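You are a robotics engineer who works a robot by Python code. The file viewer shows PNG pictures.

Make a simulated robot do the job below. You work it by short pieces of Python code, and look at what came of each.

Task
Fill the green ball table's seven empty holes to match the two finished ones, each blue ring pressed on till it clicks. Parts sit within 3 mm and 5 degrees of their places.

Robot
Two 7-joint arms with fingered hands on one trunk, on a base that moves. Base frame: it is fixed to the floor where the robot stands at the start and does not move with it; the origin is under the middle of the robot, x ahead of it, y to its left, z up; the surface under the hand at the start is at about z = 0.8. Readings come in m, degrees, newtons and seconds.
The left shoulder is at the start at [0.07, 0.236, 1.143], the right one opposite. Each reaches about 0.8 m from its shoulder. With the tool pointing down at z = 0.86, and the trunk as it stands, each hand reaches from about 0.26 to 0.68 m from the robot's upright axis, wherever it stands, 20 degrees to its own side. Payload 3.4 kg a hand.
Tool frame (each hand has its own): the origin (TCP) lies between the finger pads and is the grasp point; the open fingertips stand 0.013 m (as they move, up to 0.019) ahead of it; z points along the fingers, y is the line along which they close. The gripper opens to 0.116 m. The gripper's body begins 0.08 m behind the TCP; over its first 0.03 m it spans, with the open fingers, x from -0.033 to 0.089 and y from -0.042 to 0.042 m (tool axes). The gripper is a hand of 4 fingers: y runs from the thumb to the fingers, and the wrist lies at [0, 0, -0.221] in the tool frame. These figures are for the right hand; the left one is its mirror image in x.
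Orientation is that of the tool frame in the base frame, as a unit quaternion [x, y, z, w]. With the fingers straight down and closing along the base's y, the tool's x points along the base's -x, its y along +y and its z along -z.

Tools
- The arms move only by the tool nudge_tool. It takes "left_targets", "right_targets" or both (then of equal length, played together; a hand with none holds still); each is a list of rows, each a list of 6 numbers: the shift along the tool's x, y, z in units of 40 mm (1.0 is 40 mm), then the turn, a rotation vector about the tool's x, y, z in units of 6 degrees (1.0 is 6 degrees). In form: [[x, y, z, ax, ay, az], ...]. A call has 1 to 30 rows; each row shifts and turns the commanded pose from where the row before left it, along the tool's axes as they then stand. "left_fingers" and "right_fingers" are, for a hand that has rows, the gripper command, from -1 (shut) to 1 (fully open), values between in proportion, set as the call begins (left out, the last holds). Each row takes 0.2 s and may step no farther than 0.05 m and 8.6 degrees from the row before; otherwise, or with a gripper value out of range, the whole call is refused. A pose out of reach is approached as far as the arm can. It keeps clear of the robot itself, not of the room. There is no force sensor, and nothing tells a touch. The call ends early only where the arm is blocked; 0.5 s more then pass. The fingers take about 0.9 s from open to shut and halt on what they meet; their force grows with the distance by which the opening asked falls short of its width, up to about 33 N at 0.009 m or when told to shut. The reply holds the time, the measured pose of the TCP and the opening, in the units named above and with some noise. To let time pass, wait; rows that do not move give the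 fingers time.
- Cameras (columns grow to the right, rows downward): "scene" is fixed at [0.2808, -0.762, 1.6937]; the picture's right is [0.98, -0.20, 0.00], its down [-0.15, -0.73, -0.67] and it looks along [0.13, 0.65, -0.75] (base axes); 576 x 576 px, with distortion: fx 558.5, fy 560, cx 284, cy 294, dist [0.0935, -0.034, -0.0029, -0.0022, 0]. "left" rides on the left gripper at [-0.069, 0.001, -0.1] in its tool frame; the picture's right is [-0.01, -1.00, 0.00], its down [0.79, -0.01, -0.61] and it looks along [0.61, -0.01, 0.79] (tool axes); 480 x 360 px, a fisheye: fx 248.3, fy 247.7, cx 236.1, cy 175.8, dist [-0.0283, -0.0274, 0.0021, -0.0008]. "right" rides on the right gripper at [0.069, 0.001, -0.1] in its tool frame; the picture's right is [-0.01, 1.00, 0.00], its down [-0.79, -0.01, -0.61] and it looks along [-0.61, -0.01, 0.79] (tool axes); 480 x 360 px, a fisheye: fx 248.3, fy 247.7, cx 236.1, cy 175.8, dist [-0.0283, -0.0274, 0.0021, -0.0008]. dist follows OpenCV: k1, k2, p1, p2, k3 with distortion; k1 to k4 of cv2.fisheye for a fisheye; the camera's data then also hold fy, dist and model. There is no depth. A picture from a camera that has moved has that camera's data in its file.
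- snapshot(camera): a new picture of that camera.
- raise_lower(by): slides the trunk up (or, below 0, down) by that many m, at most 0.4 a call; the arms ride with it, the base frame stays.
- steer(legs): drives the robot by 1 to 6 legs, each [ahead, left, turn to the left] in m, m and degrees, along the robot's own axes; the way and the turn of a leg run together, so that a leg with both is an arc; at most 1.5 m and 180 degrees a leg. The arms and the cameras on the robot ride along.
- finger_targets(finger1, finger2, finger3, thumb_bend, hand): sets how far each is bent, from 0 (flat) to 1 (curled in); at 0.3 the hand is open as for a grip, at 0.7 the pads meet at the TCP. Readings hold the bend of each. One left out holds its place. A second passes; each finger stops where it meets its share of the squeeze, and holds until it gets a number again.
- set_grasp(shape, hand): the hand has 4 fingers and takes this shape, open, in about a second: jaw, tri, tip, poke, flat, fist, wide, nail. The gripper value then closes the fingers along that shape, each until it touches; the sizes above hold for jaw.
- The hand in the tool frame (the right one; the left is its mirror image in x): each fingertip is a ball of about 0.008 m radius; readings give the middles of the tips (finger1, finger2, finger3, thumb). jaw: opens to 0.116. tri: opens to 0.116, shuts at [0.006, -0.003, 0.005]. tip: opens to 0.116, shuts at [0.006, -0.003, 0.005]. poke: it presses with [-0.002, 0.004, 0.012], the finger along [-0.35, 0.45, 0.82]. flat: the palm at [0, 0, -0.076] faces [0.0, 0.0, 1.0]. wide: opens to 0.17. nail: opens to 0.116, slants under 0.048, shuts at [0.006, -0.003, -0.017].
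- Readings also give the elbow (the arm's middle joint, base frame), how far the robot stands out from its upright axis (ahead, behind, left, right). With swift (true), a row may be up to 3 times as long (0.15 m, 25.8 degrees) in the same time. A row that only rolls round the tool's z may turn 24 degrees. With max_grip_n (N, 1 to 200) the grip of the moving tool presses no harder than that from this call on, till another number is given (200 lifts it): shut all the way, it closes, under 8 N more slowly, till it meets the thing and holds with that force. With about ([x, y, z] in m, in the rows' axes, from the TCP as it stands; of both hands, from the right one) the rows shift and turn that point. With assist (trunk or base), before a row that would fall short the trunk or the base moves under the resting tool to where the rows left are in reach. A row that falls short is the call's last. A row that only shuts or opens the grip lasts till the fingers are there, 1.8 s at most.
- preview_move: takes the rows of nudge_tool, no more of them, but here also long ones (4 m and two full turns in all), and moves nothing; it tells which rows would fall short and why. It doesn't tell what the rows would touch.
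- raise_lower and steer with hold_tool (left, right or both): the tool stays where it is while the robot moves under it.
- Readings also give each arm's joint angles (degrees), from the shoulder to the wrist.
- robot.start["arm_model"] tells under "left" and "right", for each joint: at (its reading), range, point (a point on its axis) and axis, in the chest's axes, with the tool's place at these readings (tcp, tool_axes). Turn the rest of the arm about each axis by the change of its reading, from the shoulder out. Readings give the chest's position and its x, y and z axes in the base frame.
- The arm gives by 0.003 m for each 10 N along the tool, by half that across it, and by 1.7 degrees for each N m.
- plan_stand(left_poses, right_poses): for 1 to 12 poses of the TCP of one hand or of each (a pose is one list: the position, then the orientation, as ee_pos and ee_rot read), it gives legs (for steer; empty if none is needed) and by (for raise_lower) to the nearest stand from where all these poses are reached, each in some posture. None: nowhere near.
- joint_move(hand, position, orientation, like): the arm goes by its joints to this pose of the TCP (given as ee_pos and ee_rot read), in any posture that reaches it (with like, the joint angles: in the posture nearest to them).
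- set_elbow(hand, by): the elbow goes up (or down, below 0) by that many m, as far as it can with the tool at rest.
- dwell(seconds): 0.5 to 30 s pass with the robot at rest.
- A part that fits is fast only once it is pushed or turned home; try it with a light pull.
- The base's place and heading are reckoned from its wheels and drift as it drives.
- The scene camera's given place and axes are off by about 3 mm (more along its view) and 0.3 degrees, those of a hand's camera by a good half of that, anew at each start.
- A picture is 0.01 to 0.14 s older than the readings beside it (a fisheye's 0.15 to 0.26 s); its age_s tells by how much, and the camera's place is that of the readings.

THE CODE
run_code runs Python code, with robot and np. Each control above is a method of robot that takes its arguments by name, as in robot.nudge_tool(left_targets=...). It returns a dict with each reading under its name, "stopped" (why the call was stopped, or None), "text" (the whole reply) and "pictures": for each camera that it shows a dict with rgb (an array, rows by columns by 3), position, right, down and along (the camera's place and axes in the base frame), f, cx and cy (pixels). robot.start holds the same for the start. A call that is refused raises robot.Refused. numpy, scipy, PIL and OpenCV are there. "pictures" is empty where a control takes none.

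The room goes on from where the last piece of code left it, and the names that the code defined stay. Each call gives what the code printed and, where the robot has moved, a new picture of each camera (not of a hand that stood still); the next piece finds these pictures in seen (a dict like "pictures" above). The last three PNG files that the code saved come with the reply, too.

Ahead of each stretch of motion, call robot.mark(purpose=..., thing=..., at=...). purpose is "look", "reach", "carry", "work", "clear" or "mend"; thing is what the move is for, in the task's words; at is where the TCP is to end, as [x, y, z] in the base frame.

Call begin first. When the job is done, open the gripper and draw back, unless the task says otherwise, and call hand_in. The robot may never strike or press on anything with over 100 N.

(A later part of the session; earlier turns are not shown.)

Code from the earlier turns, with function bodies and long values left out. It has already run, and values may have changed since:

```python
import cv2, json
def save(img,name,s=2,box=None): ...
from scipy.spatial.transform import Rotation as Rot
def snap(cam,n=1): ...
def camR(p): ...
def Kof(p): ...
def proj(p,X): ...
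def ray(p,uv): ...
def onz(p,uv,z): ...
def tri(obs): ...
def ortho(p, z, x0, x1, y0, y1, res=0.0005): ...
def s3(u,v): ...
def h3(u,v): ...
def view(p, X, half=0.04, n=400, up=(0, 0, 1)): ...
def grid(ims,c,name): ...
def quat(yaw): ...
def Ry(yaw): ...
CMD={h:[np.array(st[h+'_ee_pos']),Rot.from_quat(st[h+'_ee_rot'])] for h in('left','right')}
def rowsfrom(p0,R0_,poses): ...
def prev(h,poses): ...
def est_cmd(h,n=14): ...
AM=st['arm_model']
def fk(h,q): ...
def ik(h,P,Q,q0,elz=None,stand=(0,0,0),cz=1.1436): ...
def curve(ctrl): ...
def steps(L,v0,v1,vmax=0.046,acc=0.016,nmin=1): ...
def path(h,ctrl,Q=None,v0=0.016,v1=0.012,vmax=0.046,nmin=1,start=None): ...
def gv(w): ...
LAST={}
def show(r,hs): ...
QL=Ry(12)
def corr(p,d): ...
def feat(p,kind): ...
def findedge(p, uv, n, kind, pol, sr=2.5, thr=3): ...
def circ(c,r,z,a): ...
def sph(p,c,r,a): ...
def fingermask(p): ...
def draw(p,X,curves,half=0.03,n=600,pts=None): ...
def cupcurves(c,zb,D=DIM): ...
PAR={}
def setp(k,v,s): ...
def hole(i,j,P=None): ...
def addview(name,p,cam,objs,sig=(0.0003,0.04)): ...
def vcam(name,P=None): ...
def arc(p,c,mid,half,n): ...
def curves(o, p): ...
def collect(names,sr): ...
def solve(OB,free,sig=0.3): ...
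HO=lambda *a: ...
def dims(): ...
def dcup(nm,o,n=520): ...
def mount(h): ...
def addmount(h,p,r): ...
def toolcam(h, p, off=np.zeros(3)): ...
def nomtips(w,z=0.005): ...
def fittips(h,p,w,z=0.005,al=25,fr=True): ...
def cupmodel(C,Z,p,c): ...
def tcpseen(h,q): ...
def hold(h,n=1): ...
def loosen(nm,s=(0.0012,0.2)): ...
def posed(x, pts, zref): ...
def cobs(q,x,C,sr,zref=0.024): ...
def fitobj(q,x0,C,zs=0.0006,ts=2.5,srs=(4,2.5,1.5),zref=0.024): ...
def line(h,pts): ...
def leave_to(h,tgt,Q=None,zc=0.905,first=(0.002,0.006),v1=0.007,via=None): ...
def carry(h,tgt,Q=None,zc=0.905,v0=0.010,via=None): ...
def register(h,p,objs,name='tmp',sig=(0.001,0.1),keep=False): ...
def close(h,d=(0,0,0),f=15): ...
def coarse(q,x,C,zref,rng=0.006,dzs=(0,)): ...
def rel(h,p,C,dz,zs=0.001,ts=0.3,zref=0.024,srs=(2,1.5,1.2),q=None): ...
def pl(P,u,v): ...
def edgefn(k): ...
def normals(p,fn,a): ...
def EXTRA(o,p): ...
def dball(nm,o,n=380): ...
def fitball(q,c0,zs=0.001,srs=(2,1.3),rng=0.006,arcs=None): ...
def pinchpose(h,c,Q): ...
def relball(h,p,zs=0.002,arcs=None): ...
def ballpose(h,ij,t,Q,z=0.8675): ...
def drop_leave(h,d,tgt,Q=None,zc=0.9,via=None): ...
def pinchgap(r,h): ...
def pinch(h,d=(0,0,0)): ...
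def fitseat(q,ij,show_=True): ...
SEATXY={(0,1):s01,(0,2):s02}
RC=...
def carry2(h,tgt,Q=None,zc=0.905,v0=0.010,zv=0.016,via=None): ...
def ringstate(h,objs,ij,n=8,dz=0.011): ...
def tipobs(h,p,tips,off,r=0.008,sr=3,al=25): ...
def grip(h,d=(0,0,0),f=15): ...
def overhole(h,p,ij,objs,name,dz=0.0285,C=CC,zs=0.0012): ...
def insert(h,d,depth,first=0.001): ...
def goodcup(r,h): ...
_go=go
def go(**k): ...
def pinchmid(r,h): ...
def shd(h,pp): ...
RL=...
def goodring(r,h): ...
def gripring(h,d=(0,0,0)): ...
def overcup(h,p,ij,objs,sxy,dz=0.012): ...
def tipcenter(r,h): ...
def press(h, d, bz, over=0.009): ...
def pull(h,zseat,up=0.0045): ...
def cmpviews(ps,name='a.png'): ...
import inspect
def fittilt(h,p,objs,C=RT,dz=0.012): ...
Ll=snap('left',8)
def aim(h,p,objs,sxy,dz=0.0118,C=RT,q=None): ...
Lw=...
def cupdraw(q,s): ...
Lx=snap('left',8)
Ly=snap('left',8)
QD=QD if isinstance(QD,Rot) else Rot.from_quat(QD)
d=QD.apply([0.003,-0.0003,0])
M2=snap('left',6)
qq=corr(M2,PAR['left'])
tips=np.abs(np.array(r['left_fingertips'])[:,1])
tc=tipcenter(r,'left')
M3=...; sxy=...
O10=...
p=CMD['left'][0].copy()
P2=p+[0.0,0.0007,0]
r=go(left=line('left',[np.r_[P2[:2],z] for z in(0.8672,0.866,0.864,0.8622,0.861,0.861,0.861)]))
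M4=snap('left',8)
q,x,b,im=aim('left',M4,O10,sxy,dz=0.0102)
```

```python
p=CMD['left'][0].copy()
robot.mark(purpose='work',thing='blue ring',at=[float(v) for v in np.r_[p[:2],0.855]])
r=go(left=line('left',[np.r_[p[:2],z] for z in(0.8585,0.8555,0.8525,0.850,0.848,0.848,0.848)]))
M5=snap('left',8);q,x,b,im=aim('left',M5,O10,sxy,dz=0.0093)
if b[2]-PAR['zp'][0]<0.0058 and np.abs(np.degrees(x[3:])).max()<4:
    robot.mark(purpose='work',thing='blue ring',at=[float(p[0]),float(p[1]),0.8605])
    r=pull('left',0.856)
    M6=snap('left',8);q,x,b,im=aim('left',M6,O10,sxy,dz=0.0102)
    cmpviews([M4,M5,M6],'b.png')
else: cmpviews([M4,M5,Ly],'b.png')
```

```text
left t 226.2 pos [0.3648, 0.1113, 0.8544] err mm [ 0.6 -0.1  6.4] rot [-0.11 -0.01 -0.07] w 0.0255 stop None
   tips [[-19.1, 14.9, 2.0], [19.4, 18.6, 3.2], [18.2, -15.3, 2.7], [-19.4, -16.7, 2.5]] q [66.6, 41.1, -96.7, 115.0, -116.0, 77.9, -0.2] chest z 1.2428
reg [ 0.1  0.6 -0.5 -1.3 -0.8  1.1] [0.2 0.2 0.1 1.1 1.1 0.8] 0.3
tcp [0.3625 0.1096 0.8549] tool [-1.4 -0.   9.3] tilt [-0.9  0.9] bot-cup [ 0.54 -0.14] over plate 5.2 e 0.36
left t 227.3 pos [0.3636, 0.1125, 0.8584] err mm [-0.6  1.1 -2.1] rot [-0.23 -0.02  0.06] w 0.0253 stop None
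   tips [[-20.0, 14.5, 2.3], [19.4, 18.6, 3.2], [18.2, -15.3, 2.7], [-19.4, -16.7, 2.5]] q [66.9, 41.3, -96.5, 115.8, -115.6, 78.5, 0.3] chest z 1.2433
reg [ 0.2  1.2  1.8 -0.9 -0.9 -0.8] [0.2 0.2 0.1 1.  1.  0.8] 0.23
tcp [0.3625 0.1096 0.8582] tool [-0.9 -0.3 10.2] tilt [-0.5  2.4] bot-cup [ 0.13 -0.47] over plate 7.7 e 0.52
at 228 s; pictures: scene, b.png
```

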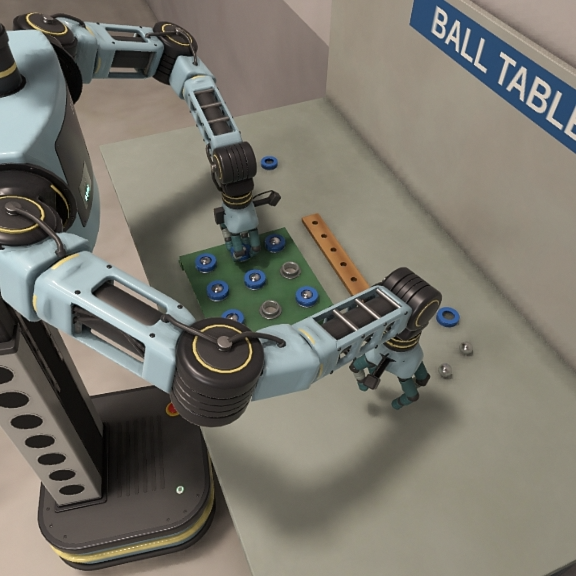

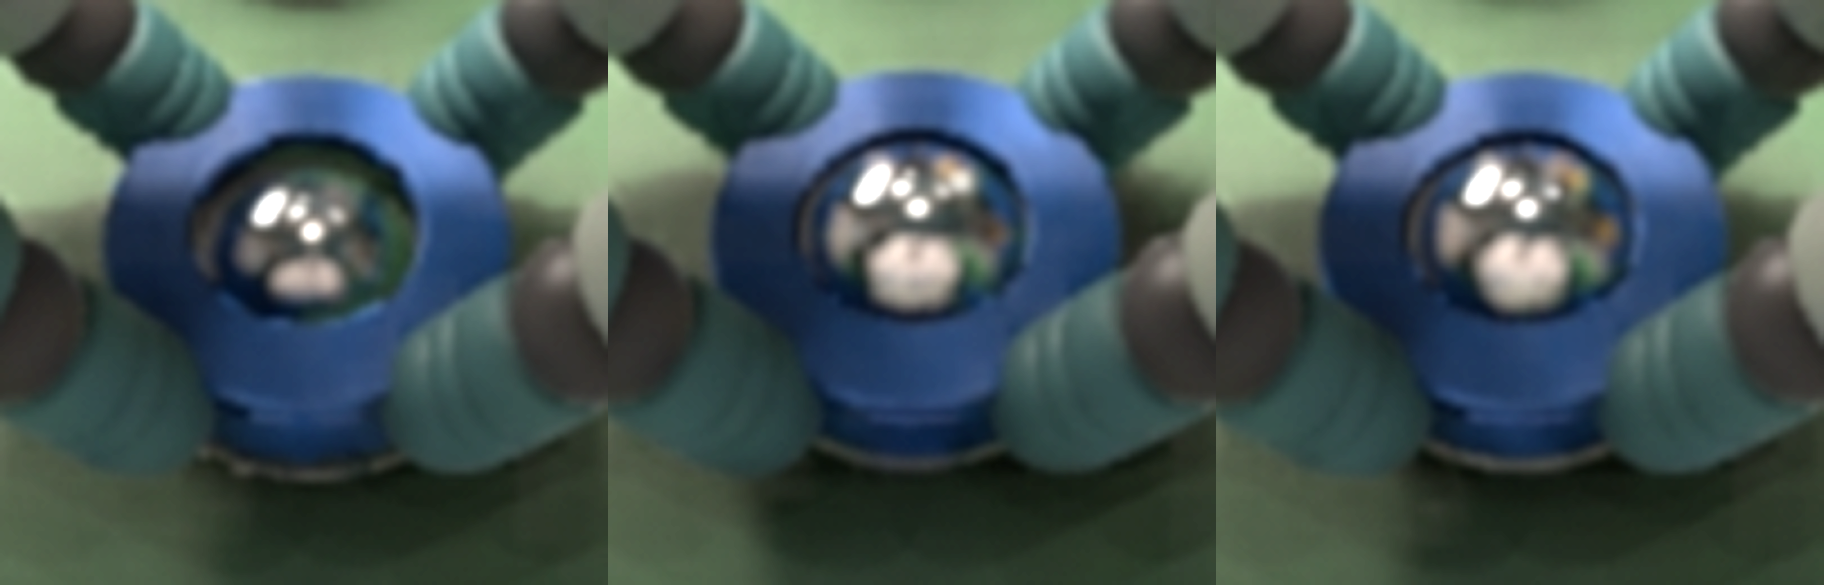

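```python
r=LAST['r'];print({k:v for k,v in r.items() if k not in('pictures','text')})
Sc=snap('scene',6);qs=corr(Sc,PAR['scene'])
ims=[]
for z in(0.0,0.2,0.3):
    im=ortho(qs,z,-0.5,0.5,-0.5,0.5,res=0.0016).copy()
    for v in np.arange(-0.4,0.45,0.1):
        k=int((0.5-v)/0.0016);cv2.line(im,(0,k),(620,k),(255,255,0),1);cv2.line(im,(k,0),(k,620),(255,255,0),1);cv2.putText(im,'%.1f'%v,(2,k-2),0,0.4,(255,0,0))
    ims.append(im)
grid(ims,3,'a.png')
```

```text
{'stopped': None, 'time': 227.3, 'left_ee_pos': [0.3636, 0.1125, 0.8584], 'left_ee_rot': [-0.105, 0.994, -0.002, 0.0], 'left_grip_width': 0.0253, 'left_shape': 'jaw', 'left_bend': [0.66, 0.63, 0.65, 0.62], 'left_fingertips': [[-0.02, 0.0145, 0.0023], [0.0194, 0.0186, 0.0032], [0.0182, -0.0153, 0.0027], [-0.0194, -0.0167, 0.0025]], 'left_joint angles': [66.9, 41.3, -96.5, 115.8, -115.6, 78.5, 0.3], 'left_elbow': [0.2759, 0.3938, 1.1516], 'right_ee_pos': [0.5488, -0.2996, 0.8991], 'right_ee_rot': [-0.383, 0.924, 0.001, 0.0], 'right_grip_width': 0.0445, 'right_shape': 'tri', 'right_bend': [0.55, 0.55, 0.55, 0.54], 'right_fingertips': [[0.0192, 0.0299, 0.0043], [-0.0187, 0.03, 0.0049], [-0.0183, -0.0302, 0.0043], [0.0192, -0.0302, 0.0041]], 'right_joint angles': [75.1, 46.4, -89.0, 73.9, -97.3, 77.6, 73.1], 'right_elbow': [0.2703, -0.4098, 1.1897], "left joints allow a turn about the tool's z of": [180.0, -210.0], 'trunk travel left (down, up)': [-0.75, 0.19], 'robot x, y, heading': [0.0022, 0.0011, 0.2], 'stands out': [0.615, 0.263, 0.458, 0.477], 'chest position': [0.0032, -0.0012, 1.2433], 'chest axes': [[1.0, 0.0, -0.003], [0.0, 1.0, 0.0004], [0.003, -0.0004, 1.0]]}
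at 228 s; pictures: a.png
```

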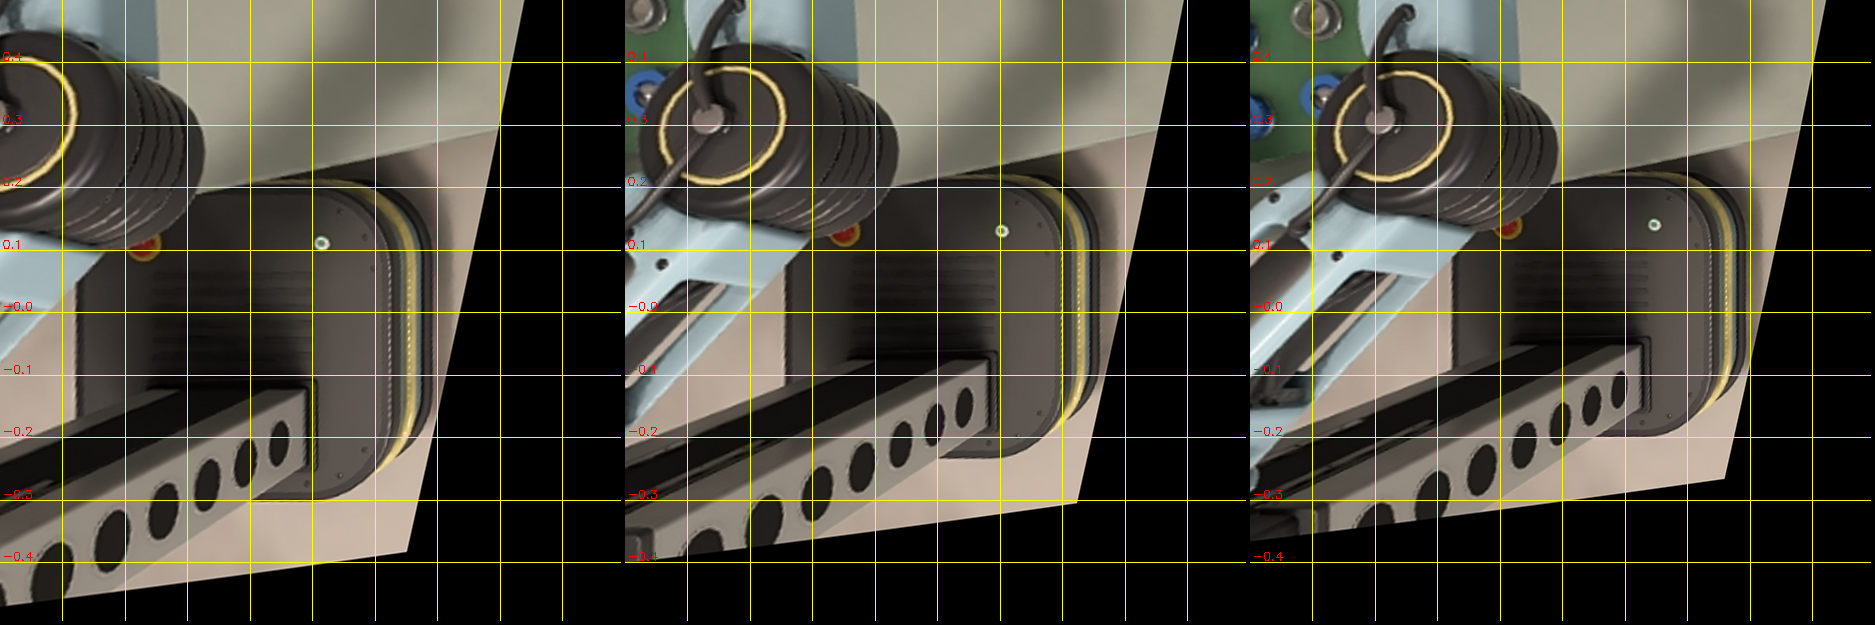

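```python
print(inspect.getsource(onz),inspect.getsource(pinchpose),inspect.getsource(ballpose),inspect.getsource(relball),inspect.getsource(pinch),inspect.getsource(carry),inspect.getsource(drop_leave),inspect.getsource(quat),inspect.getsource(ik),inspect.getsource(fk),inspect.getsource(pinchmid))
print(onz(qs,np.array([[330,100],[450,225],[570,345.]]),0.802))
print({k:PAR[k] for k in PAR if k.startswith('ball')})
def Rz(a): return Rot.from_euler('z',a,degrees=True)
T={'right':[(0.711,-0.227,0.8175),(0.771,-0.186,0.8175),(0.7567,-0.1167,0.8145),(0.3976,-0.0566,0.89),(0.411,-0.043,0.895),(0.471,0.055,0.895)],'left':[(0.492,0.4757,0.8145),(0.458,0.0418,0.89)]}
for st in[(0.13,0,12),(0.14,-0.03,12),(0.12,-0.03,18),(0.10,-0.04,24),(0.11,-0.05,20)]:
    o=[]
    for h in T:
        s=np.r_[st[0],st[1],1.241]+Rz(st[2]).apply([0.0668,0.2354 if h=='left' else -0.2368,0]);o+=[round(float(np.linalg.norm(np.array(p)+[0,0,0.2214]-s)),3) for p in T[h]]
    print(st,o)
```

```text
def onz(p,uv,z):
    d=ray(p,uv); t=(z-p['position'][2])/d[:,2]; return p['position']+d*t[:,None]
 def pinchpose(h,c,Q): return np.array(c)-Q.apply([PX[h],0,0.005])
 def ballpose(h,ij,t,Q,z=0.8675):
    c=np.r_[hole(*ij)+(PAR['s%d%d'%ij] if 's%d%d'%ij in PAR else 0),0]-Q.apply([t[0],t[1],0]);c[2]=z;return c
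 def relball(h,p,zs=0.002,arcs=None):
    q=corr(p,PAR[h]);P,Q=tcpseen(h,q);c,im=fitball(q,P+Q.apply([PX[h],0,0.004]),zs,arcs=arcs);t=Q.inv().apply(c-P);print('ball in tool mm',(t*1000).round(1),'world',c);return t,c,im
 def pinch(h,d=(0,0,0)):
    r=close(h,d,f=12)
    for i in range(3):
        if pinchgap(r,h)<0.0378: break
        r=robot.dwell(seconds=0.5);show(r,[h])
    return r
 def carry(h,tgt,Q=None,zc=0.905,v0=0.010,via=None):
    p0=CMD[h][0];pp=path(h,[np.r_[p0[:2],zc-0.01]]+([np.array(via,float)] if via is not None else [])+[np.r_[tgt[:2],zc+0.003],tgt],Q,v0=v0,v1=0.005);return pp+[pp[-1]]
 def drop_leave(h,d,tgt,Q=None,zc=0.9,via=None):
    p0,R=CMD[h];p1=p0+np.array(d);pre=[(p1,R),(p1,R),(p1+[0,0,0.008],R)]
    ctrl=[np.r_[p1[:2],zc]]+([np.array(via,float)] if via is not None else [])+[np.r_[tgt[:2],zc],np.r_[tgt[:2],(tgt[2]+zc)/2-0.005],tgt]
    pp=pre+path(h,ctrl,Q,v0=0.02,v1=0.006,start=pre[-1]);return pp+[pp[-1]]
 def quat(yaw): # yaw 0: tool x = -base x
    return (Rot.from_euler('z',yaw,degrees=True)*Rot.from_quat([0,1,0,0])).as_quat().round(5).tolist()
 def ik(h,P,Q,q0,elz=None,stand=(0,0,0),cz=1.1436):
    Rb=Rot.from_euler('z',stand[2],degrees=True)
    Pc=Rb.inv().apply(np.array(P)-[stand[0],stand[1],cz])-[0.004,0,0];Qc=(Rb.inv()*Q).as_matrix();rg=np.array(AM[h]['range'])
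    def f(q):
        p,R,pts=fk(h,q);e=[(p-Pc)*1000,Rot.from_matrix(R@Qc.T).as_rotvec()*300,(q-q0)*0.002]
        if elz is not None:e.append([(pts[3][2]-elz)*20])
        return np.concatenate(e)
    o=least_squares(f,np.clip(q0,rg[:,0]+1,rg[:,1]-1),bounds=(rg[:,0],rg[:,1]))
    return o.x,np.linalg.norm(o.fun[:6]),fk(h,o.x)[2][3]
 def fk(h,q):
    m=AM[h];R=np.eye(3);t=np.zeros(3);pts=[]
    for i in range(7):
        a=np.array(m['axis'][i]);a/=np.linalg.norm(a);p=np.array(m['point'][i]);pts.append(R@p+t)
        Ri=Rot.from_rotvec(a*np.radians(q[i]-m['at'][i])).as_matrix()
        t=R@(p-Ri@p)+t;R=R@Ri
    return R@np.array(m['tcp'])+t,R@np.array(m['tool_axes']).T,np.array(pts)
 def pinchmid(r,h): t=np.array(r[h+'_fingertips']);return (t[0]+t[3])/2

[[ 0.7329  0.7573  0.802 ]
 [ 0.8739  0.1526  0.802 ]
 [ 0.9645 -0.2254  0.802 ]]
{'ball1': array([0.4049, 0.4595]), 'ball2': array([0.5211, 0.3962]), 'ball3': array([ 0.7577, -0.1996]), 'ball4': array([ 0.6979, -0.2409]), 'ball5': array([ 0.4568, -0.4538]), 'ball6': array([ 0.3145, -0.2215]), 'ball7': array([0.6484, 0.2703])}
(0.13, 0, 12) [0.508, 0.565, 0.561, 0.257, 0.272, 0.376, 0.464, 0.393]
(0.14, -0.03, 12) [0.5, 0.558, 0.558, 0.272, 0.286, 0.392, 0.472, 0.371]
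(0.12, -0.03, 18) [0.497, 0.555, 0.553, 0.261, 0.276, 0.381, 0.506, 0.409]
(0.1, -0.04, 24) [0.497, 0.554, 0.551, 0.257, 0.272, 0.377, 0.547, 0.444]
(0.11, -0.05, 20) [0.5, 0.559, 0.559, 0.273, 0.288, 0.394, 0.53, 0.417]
at 228 s; pictures: none, as the robot has not moved
```

```python
ST=(0.13,-0.03,16)
def tostand(p): return Rz(-ST[2]).apply(np.array(p)-[ST[0],ST[1],0])
QR2=Rot.from_quat(quat(61))
W=[pinchpose('right',[0.7577,-0.1996,0.8141],QR2)]
W+=[W[0]+[0,0,0.07],ballpose('right',(2,1),(0.019,0),QR2,0.9),ballpose('right',(2,1),(0.019,0),QR2,0.8666),ballpose('right',(2,1),(0.019,0),QR2,0.9)]
b4=pinchpose('right',[0.6979,-0.2409,0.8141],QR2)
W+=[b4+[0,0,0.07],b4,b4+[0,0,0.07],ballpose('right',(1,2),(0.019,0),QR2,0.9),ballpose('right',(1,2),(0.019,0),QR2,0.8666),ballpose('right',(1,2),(0.019,0),QR2,0.9)]
g=np.array([0.7567,-0.1167,0.8145]);s=np.array([0.3976,-0.0566,0.848])
W+=[g+[0,0,0.07],g,g+[0,0,0.07],s+[0,0,0.045],s]
pp=[(tostand(w),Rz(-ST[2])*QR2) for w in W]
for k in(5,10,len(pp)):
    try: print(k,robot.preview_move(right_targets=rowsfrom(*CMD['right'],pp[:k]))['text'][:500])
    except Exception as e: print(k,e)
q0=np.array(LAST['r']['right_joint angles'])
for w in[W[0],W[3],W[8],W[12],W[14],W[15]]:
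    qq,e,el=ik('right',w,QR2,q0,elz=-0.06,stand=ST,cz=1.241);print(w.round(3),qq.round(0),round(e,2))
print(AM['right']['range'])
print(robot.plan_stand(right_poses=[list(map(float,w))+list(map(float,QR2.as_quat())) for w in[W[0],W[3],W[6],W[9],W[12],W[14],W[15]]],left_poses=[[0.492,0.4757,0.8145]+quat(28),[0.458,0.0418,0.85]+quat(20)])['text'])
```

```text
5 every row is in reach
right fingertips at the last pose, as now bent (base frame): [[0.314, 0.0, 0.895], [0.341, 0.027, 0.894], [0.383, -0.016, 0.895], [0.356, -0.043, 0.895]]
10 every row is in reach
right fingertips at the last pose, as now bent (base frame): [[0.229, -0.078, 0.862], [0.255, -0.051, 0.861], [0.298, -0.094, 0.862], [0.271, -0.121, 0.862]]
16 every row is in reach
right fingertips at the last pose, as now bent (base frame): [[0.215, -0.092, 0.843], [0.242, -0.065, 0.842], [0.285, -0.107, 0.843], [0.258, -0.134, 0.843]]
[ 0.767 -0.183  0.819] [  78.   35. -112.   51.  -79.   62.   61.] 0.0
[0.467 0.058 0.867] [  79.   19. -107.  107. -107.   74.  137.] 0.0
[ 0.407 -0.04   0.9  ] [  77.   38. -106.  136. -115.   81.  146.] 0.0
[ 0.757 -0.117  0.814] [  79.   26. -116.   50.  -77.   60.   68.] 0.0
[ 0.398 -0.057  0.893] [  77.   41. -109.  139. -118.   80.  147.] 0.0
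[ 0.398 -0.057  0.848] [  78.   36. -120.  133. -123.   71.  150.] 0.0
[[-66.0, 170.0], [-23.0, 147.0], [-147.0, 147.0], [2.0, 144.0], [-164.0, 164.0], [-115.0, 115.0], [-172.0, 172.0]]
legs: [[0.225, -0.075, 0.0], [0.0, 0.0, 15.0]]
by: 0.0
at 228 s; pictures: scene
```

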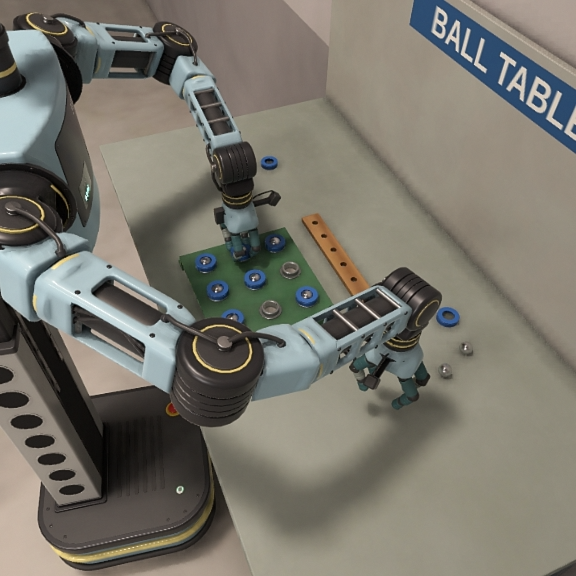

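```python
p=CMD['left'][0].copy()
robot.mark(purpose='work',thing='blue ring',at=[float(p[0]),float(p[1]),0.8545])
r=go(left=line('left',[np.r_[p[:2],z] for z in(0.8575,0.8545)]))
tW=tostand([0.494,0.477,0.875]);print(tW)
p0,R0=CMD['left'];pre=hold('left',2)+[(p0+[0,0,dz],R0) for dz in(0.002,0.007)]
pp=pre+path('left',[np.r_[p0[:2],0.895],np.r_[(p0[:2]*0.6+tW[:2]*0.4),0.893],tW],QL,v0=0.018,v1=0.016,start=pre[-1])
print(len(pp),shd('left',pp));print(np.array([x[0] for x in pp]).round(3))
robot.mark(purpose='clear',thing='blue ring',at=[float(v) for v in tW])
r=go(left=pp,lw=0.045)
```

```text
left t 228.4 pos [0.3647, 0.1114, 0.8553] err mm [0.5 0.  0.8] rot [-0.11 -0.01 -0.07] w 0.0253 stop None
   tips [[-20.0, 14.5, 2.3], [19.4, 18.6, 3.2], [18.2, -15.3, 2.7], [-19.4, -16.7, 2.5]] q [66.6, 41.1, -96.7, 115.3, -116.1, 78.2, 0.1] chest z 1.2431
[0.4896 0.387  0.875 ]
13 (np.float64(0.347), np.float64(0.47))
[[0.364 0.111 0.854]
 [0.364 0.111 0.854]
 [0.364 0.111 0.856]
 [0.364 0.111 0.862]
 [0.366 0.116 0.878]
 [0.378 0.142 0.892]
 [0.397 0.183 0.893]
 [0.415 0.223 0.891]
 [0.434 0.264 0.887]
 [0.452 0.304 0.884]
 [0.47  0.345 0.88 ]
 [0.483 0.373 0.877]
 [0.49  0.387 0.875]]
left t 233.3 pos [0.493, 0.3867, 0.8707] err mm [ 3.4 -0.3 -4.3] rot [-0.23 -0.02  0.06] w 0.0448 stop None
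   tips [[-18.4, 30.8, 4.8], [19.2, 31.4, 4.9], [19.1, -31.3, 5.2], [-18.5, -30.0, 4.6]] q [71.2, 63.0, -91.0, 83.5, -96.7, 71.2, -56.1] chest z 1.243
at 233 s; pictures: scene, left
```

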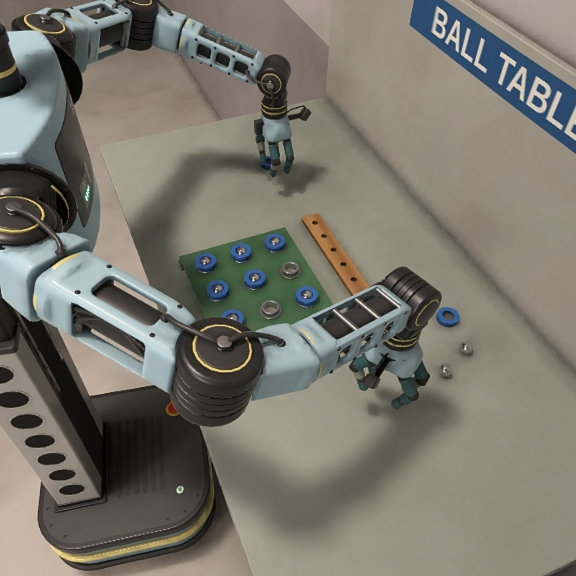

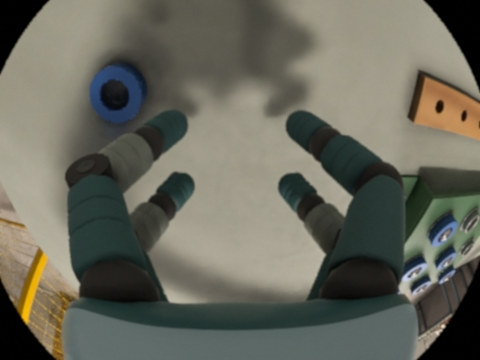

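```python
Spre=snap('scene',8)
robot.mark(purpose='reach',thing='ball',at=[0.741,-0.167,0.8995])
r=robot.steer(legs=[[0.125,-0.048,16.0]]);LAST['r']=r;print(r['text'])
```

```text
time: 235.4
left_ee_pos: [0.5003, 0.4728, 0.8708]
left_ee_rot: [-0.238, 0.971, -0.001, 0.0]
left_grip_width: 0.0448
left_shape: jaw
left_bend: [0.54, 0.54, 0.54, 0.55]
left_fingertips: [[-0.0184, 0.0308, 0.0048], [0.0192, 0.0314, 0.0049], [0.0191, -0.0313, 0.0052], [-0.0185, -0.03, 0.0046]]
left_joint angles: [71.2, 63.0, -91.0, 83.5, -96.7, 71.3, -56.1]
left_elbow: [0.2108, 0.4737, 1.1935]
right_ee_pos: [0.7392, -0.175, 0.9001]
right_ee_rot: [-0.505, 0.863, 0.0, 0.0]
right_grip_width: 0.0445
right_shape: tri
right_bend: [0.55, 0.55, 0.55, 0.54]
right_fingertips: [[0.0192, 0.0299, 0.0043], [-0.0187, 0.03, 0.0049], [-0.0183, -0.0302, 0.0043], [0.0192, -0.0302, 0.0041]]
right_joint angles: [75.1, 46.6, -88.9, 74.1, -97.3, 77.7, 73.1]
right_elbow: [0.5042, -0.359, 1.1876]
trunk travel left (down, up): [-0.749, 0.191]
robot x, y, heading: [0.1305, -0.032, 15.4]
stands out: [0.614, 0.263, 0.527, 0.477]
chest position: [0.133, -0.03, 1.2427]
chest axes: [[0.9639, 0.2663, -0.0023], [-0.2663, 0.9639, -0.0003], [0.0021, 0.0009, 1.0]]
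at 235 s; pictures: scene, right, left
```

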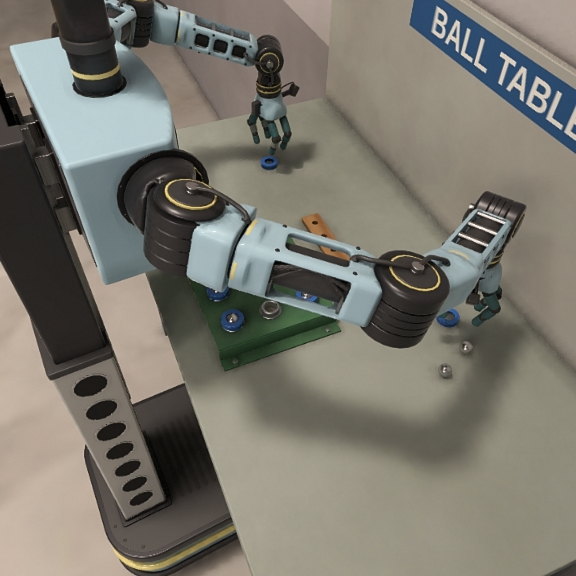

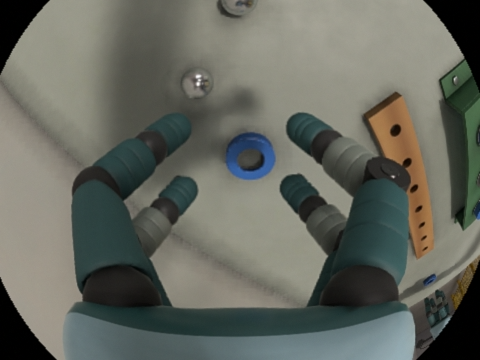

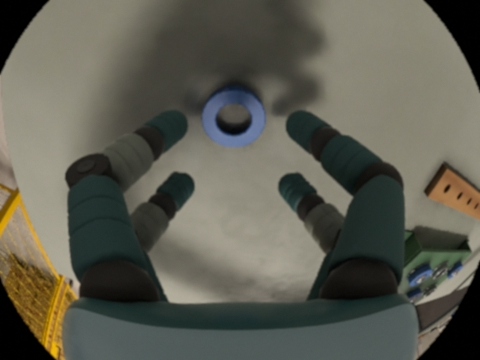

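```python
for h in('left','right'):
    CMD[h]=[np.array(r[h+'_ee_pos']),Rot.from_quat(r[h+'_ee_rot'])];CMD[h]=est_cmd(h);CMD[h]=est_cmd(h);print(h,CMD[h][0],np.degrees((CMD[h][1]*Rot.from_quat([0,1,0,0]).inv()).as_rotvec()))
N1=snap('right',8);N2=snap('left',8)
qr=corr(N1,PAR['right']);ql=corr(N2,PAR['left']);zb=PAR['zb'][0]
print('onz',onz(qr,np.array([[197,82],[238,0.]]),zb+0.0125),onz(qr,np.array([[250,158.]]),zb+0.012),onz(ql,np.array([[234,118.]]),zb+0.012))
ims=[]
c0=onz(qr,np.array([[197,82.]]),zb+0.0125)[0];c3,im=fitball(qr,c0,0.0002);ims.append(im);print('ball3',c3,(c3[:2]-PAR['ball3'])*1000)
for q_,C,k,uv in((qr,RC,'ringG',[250,158.]),(ql,RL,'ringC',[234,118.])):
    x0=np.r_[onz(q_,np.array([uv]),zb+0.012)[0][:2],zb,0,0];x0[:3]+=coarse(q_,x0,C,0.009);x,b,im,e=fitobj(q_,x0,C,0.0001,0.1,(2,1.5,1.2),0.009);ims.append(im);print(k,x[:3],(x[:2]-PAR[k])*1000,e);globals()['x'+k]=x[:2]
grid([cv2.resize(i,(500,500)) for i in ims],3,'a.png')
```

```text
left [0.0003 0.0001 0.0003] [ 0.07 -0.04  0.07] 0.00015900692898975475
left [0. 0. 0.] [0. 0. 0.] 0.00015900692898975475
left [0.5006 0.4729 0.8711] [-0.0557 -0.0589 27.6178]
right [-0.0001  0.0005 -0.0004] [ 0.03 -0.01 -0.12] 0.00018017869678214885
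right [0. 0. 0.] [0. 0. 0.] 0.0001801786967821674
right [ 0.7391 -0.1745  0.8997] [ 0.0254 -0.0222 60.554 ]
onz [[ 0.7551 -0.2057  0.8144]
 [ 0.6958 -0.2459  0.8144]] [[ 0.7538 -0.1233  0.8139]] [[0.4983 0.4715 0.8139]]
ball3 [ 0.7548 -0.2058  0.8144] [-2.8898 -6.1726]
ringG [ 0.7546 -0.1216  0.8019] [-2.0348 -4.8966] 0.44151751672585576
ringC [0.4968 0.4713 0.8019] [ 4.7512 -4.3432] 0.5988913631897161
at 235 s; pictures: scene, a.png
```

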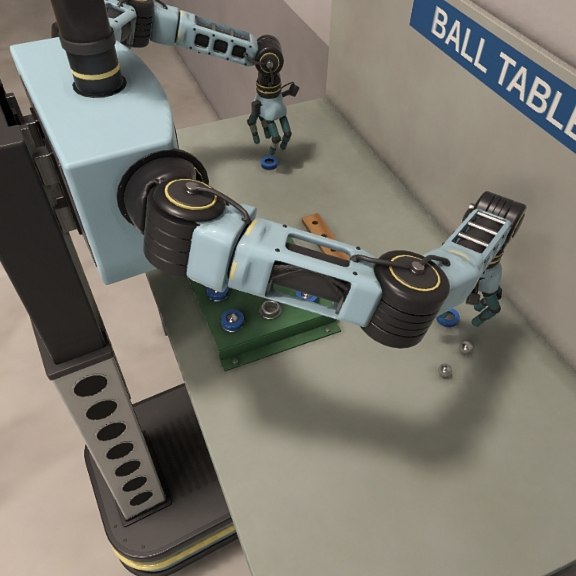

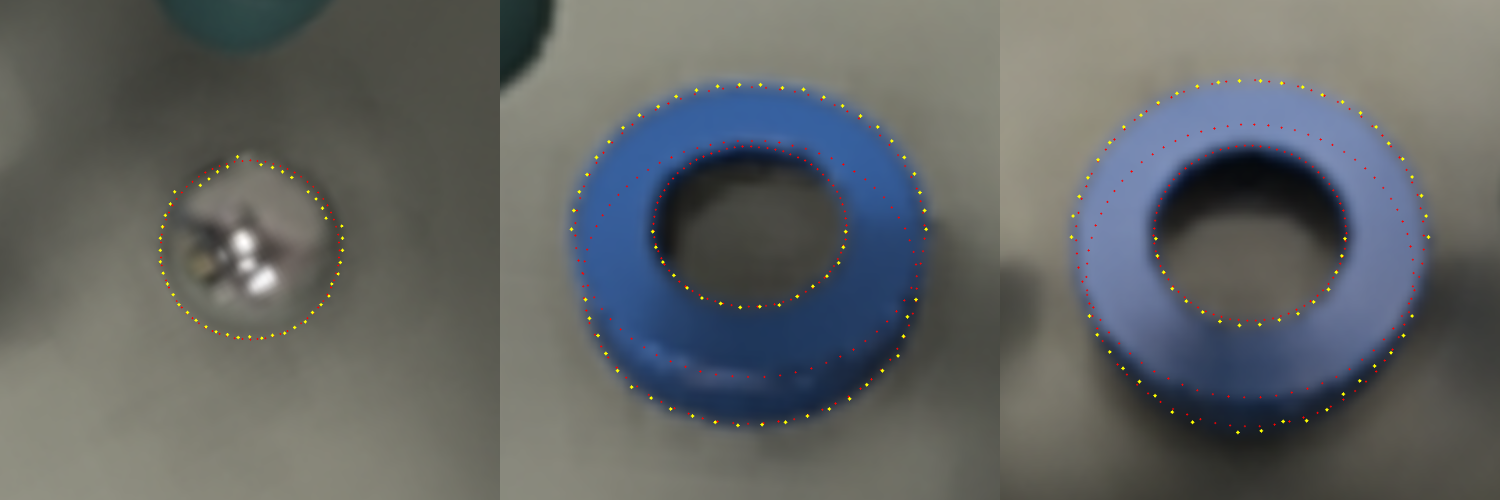

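```python
ODO=dict(th=-0.0075,t=np.array([-0.0014,-0.0013,0]))
def tomap(p): return Rot.from_rotvec([0,0,-ODO['th']]).apply(np.array(p)-ODO['t'])
def rmap(): return Rot.from_rotvec([0,0,-ODO['th']])
def picmap(p):
    q=dict(p);q['position']=tomap(p['position'])
    for k in('right','down','along'): q[k]=rmap().apply(p[k])
    return q
snap0=snap
def snap(cam,n=1):
    p=snap0(cam,n);return p if cam=='scene' else picmap(p)
def show(r,hs):
    for h in hs:
        P=tomap(r[h+'_ee_pos']);e=P-CMD[h][0];dr=np.degrees((rmap()*Rot.from_quat(r[h+'_ee_rot'])*CMD[h][1].inv()).as_rotvec())
        print(h,'t',r['time'],'pos',P.round(4),'err mm',(e*1000).round(1),'rot',dr.round(2),'w',r[h+'_grip_width'],'stop',r['stopped'])
        print('   tips',(np.array(r[h+'_fingertips'])*1000).round(1).tolist(),'q',r[h+'_joint angles'],'chest z',r['chest position'][2])
def go(**k):
    r=_go(**k)
    if 'out of reach' in r['text'] or r['stopped']:
        print([l for l in r['text'].split('\n') if 'out of reach' in l])
        for h in('left','right'):
            if k.get(h) is not None:
                CMD[h]=[np.array(r[h+'_ee_pos']),Rot.from_quat(r[h+'_ee_rot'])];c=est_cmd(h);CMD[h]=[tomap(c[0]),rmap()*c[1]]
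        raise RuntimeError('ended early')
    return r
for h in CMD: CMD[h]=[tomap(CMD[h][0]),rmap()*CMD[h][1]]
B3=tomap(c3);GX=tomap(np.r_[xringG,0])[:2];CX=tomap(np.r_[xringC,0])[:2];print(B3,GX,CX,CMD['left'][0],CMD['right'][0])
QR2=Rot.from_quat(quat(61));QC=Rot.from_quat(quat(28))
tb=pinchpose('right',np.r_[B3[:2],zb+0.0122],QR2);tb[2]-=0.0
tc_=np.r_[CX,0.8146]+QC.apply([0.0012,0.0004,0])
print(tb,tc_)
pr=path('right',[np.r_[tb[:2],0.885],np.r_[tb[:2],0.85],tb],QR2,v0=0.014,v1=0.005);pr+=[pr[-1]]*2
pl=path('left',[np.r_[tc_[:2],0.85],tc_],QC,v0=0.012,v1=0.005,nmin=len(pr)-2);pl+=[pl[-1]]*2
print(np.array([x[0] for x in pr]).round(3),np.array([x[0] for x in pl]).round(3),shd('right',pr))
```

```text
[ 0.7577 -0.1988  0.8144] [ 0.7569 -0.1146] [0.4946 0.4763] [0.4984 0.4779 0.8711] [ 0.7418 -0.1676  0.8997]
[ 0.7669 -0.1822  0.8191] [0.4934 0.4761 0.8146]
[[ 0.751 -0.173  0.894]
 [ 0.766 -0.182  0.874]
 [ 0.767 -0.182  0.842]
 [ 0.767 -0.182  0.823]
 [ 0.767 -0.182  0.819]
 [ 0.767 -0.182  0.819]
 [ 0.767 -0.182  0.819]] [[0.497 0.477 0.865]
 [0.495 0.477 0.849]
 [0.494 0.476 0.829]
 [0.493 0.476 0.817]
 [0.493 0.476 0.815]
 [0.493 0.476 0.815]
 [0.493 0.476 0.815]] (np.float64(0.511), np.float64(0.548))
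at 235 s; pictures: none, as the robot has not moved
```

```python
robot.mark(purpose='reach',thing='ball',at=[float(v) for v in tb])
r=go(right=pr,left=pl,rw=0.040)
N3=snap('right',8);N4=snap('left',8)
t,c,im=relball('right',N3);x,b,P,im2=rel('left',N4,RL,0.012,zs=0.0003,ts=0.5,zref=0.009)
grid([cv2.resize(im,(640,640)),im2],2,'a.png')
```

```text
left t 236.9 pos [0.4958 0.4767 0.8141] err mm [ 2.5  0.6 -0.5] rot [-0.11 -0.03 -0.03] w 0.0448 stop None
   tips [[-18.4, 30.8, 4.8], [19.2, 31.4, 4.9], [19.1, -31.3, 5.2], [-18.5, -30.0, 4.6]] q [65.4, 59.0, -92.4, 77.5, -97.8, 64.3, -57.3] chest z 1.242
right t 236.9 pos [ 0.7668 -0.1827  0.8186] err mm [-0.2 -0.5 -0.5] rot [-0.02  0.26  0.1 ] w 0.0388 stop None
   tips [[18.9, 28.0, 5.3], [-18.8, 28.7, 4.9], [-19.0, -28.6, 4.5], [19.0, -28.3, 4.7]] q [67.7, 36.9, -89.3, 52.9, -96.8, 69.1, 61.9] chest z 1.242
ball in tool mm [17.8 -1.6  4.2] world [ 0.7594 -0.1996  0.814 ]
rel mm [  3.    3.6 -11.8] tool [-4.3  1.8 11.8] tilt [-0.2 -0.2] world [0.4966 0.4788 0.8032] e 0.4
at 237 s; pictures: scene, right, left, a.png
```

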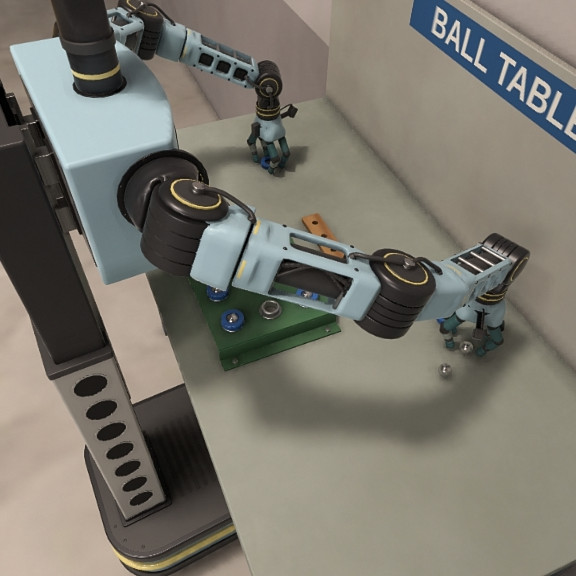

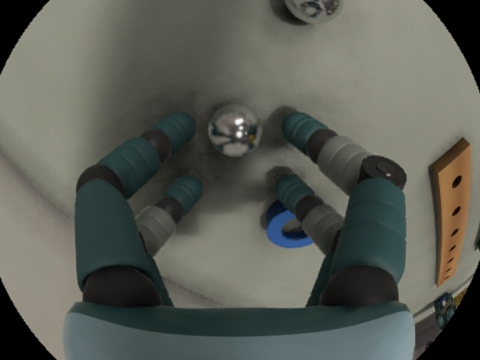

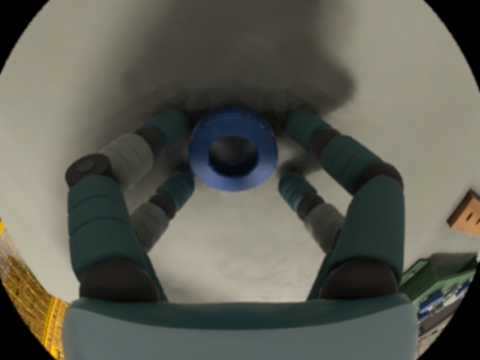

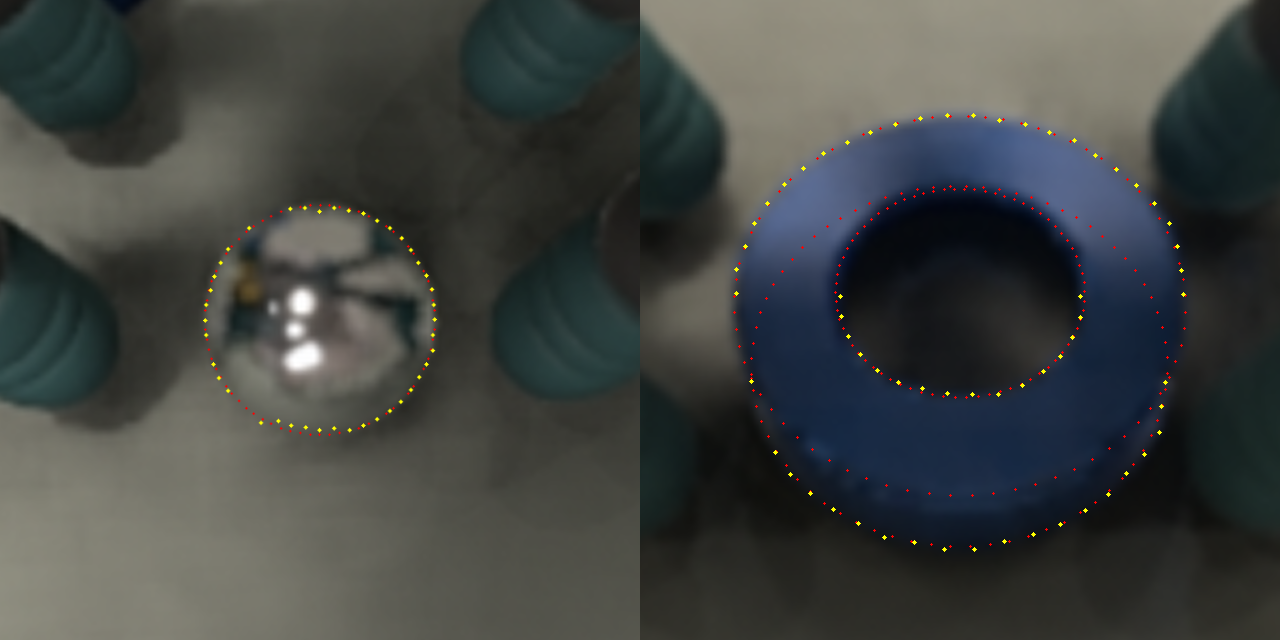

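```python
d=QR2.apply([-0.0011,-0.0015,0.0004])
r=pinch('right',d);print(pinchgap(r,'right'),pinchmid(r,'right'))
N5=snap('right',6);t,c,im=relball('right',N5);save(im,'b.png',1)
if 0.030<pinchgap(r,'right')<0.0378:
    m=pinchmid(r,'right');tg=ballpose('right',(2,1),((t[0]+m[0])/2,(t[1]+m[1])/2),QR2,0.8675)+[0.0003,0.0005,0]
    pp=carry('right',tg,QR2,zc=0.9,v0=0.008);pp+=[pp[-1]];print(len(pp),shd('right',pp),tg)
    robot.mark(purpose='carry',thing='ball',at=[float(v) for v in tg])
    r=go(right=pp)
    N6=snap('right',8)
```

```text
right t 238.4 pos [ 0.7697 -0.1824  0.8173] err mm [ 0.9 -0.5 -1.4] rot [ 0.  -0.   0.1] w 0.0147 stop None
   tips [[18.7, 20.2, 5.4], [-19.1, 9.3, 4.9], [-18.3, -11.4, 5.1], [18.5, -18.9, 4.6]] q [67.7, 36.3, -89.2, 51.6, -96.7, 69.0, 61.3] chest z 1.242
right t 238.9 pos [ 0.7697 -0.1825  0.8171] err mm [ 0.9 -0.6 -1.6] rot [0.04 0.16 0.1 ] w 0.0122 stop None
   tips [[19.7, 19.3, 4.8], [-19.6, 5.2, 5.7], [-18.7, -6.4, 4.8], [18.2, -17.8, 5.8]] q [67.7, 36.3, -89.2, 51.6, -96.7, 69.0, 61.3] chest z 1.242
0.0371 [0.019  0.0008 0.0053]
ball in tool mm [19.   0.4  2.7] world [ 0.7599 -0.1972  0.8159]
15 (np.float64(0.386), np.float64(0.546)) [0.4683 0.0586 0.8675]
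right t 243.5 pos [0.4694 0.0595 0.8669] err mm [ 1.1  0.9 -0.6] rot [-0.   0.   0.1] w 0.0129 stop None
   tips [[18.9, 17.6, 4.5], [-19.0, 3.8, 4.0], [-18.4, -6.0, 3.9], [17.9, -17.3, 3.3]] q [67.2, 21.1, -96.0, 107.2, -114.8, 83.1, 133.6] chest z 1.2419
at 244 s; pictures: scene, right, b.png
```

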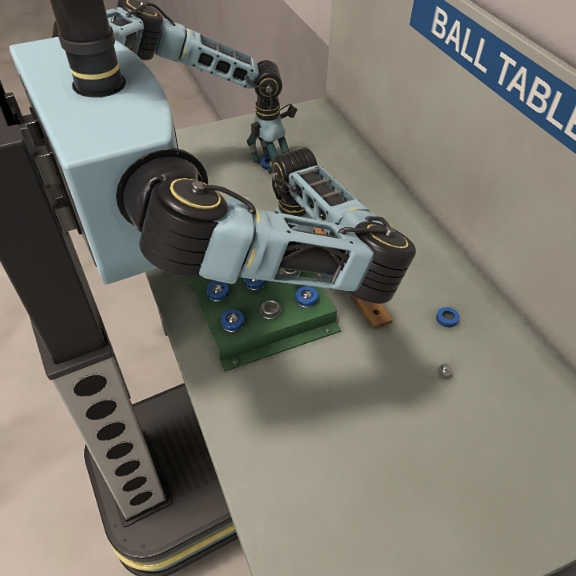

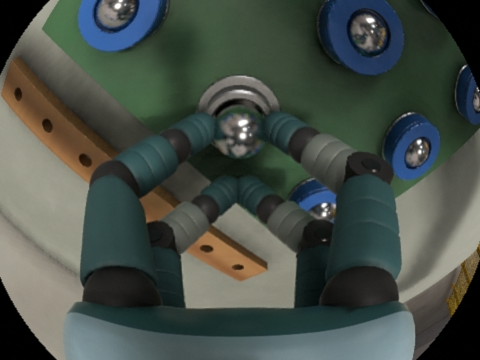

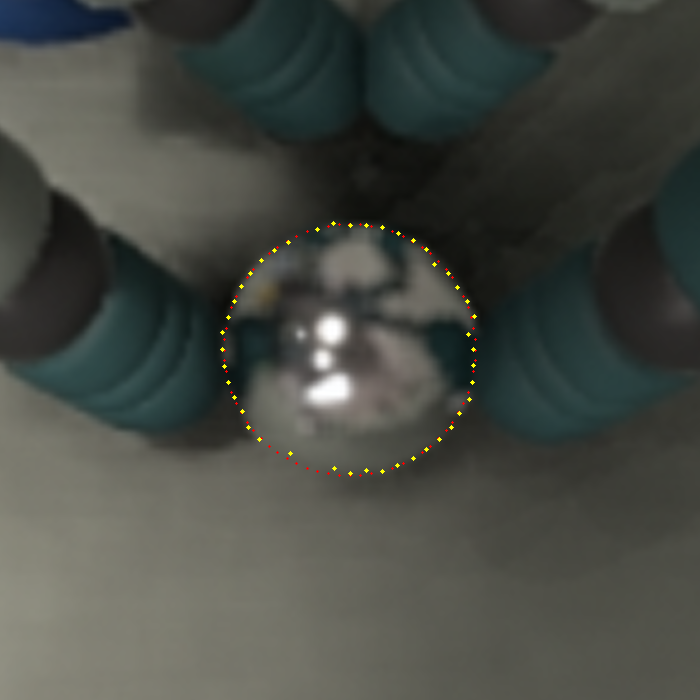

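```python
O21r=[('done',2,2),('done',1,1),('done',1,0),('edge',1,-0.12,-0.05),('edge',3,-0.09,0.0)]
q=register('right',N6,O21r,sig=(0.003,0.2))
s21,im1=fitseat(q,(2,1))
P,Q=tcpseen('right',q);c,im=fitball(q,P+Q.apply([0.019,0,0.0035]),0.0008)
print('tcp',P,'cmd-seen',(CMD['right'][0]-P)*1000,'ball',c,'tool',Q.inv().apply(c-P)*1000,'ball-cup',(c[:2]-s21)*1000,'ball-hole',(c[:2]-hole(2,1))*1000)
grid([im1,cv2.resize(im,(640,640))],2,'a.png')
```

```text
Traceback (most recent call last):
  File "code13", line 43, in collect
    uv,n=normals(q,lambda a:fn(PAR,q,a),a);m,ok=findedge(p,uv,n,kind,pol,sr)
         ~~~~~~~^^^^^^^^^^^^^^^^^^^^^^^^^^
  File "code38", line 9, in normals
    uv=proj(p,fn(a));t=proj(p,fn(a+1e-4))-uv;t/=np.linalg.norm(t,axis=1,keepdims=True);n=np.c_[t[:,1],-t[:,0]]
              ~~^^^
  File "code13", line 43, in <lambda>
    uv,n=normals(q,lambda a:fn(PAR,q,a),a);m,ok=findedge(p,uv,n,kind,pol,sr)
                            ~~^^^^^^^^^
  File "code38", line 6, in <lambda>
    if k<2: return lambda P,q,t:pl(P,np.full(len(t),P['pe'][k]),t)
                                ~~^^^^^^^^^^^^^^^^^^^^^^^^^^^^^^^^
TypeError: 'list' object is not callable
at 244 s; pictures: none, as the robot has not moved
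```

```python
def pl(P,u,v):
    x,y,a=P['plate'];return np.c_[x+u*np.cos(a)-v*np.sin(a),y+u*np.sin(a)+v*np.cos(a),np.full(len(u),P['zp'][0])]
q=register('right',N6,O21r,sig=(0.003,0.2))
s21,im1=fitseat(q,(2,1))
P,Q=tcpseen('right',q);c,im=fitball(q,P+Q.apply([0.019,0,0.0035]),0.0008)
print('tcp',P,'cmd-seen',(CMD['right'][0]-P)*1000,'ball',c,'tool',Q.inv().apply(c-P)*1000,'ball-cup',(c[:2]-s21)*1000,'ball-hole',(c[:2]-hole(2,1))*1000)
grid([im1,cv2.resize(im,(640,640))],2,'a.png')
```

```text
reg [ 1.2 -1.7 -0.1 -0.7  4.8 -3.6] [0.4 0.3 0.3 2.7 2.1 1.1] 0.24
seat (2, 1) [0.05 1.84] 0.26
tcp [0.4668 0.0587 0.8648] cmd-seen [ 1.4656 -0.1213  2.6879] ball [0.4577 0.0432 0.8622] tool [17.9803  0.4962  2.6078] ball-cup [-0.5433 -0.4286] ball-hole [-0.4969  1.4065]
at 244 s; pictures: a.png
```

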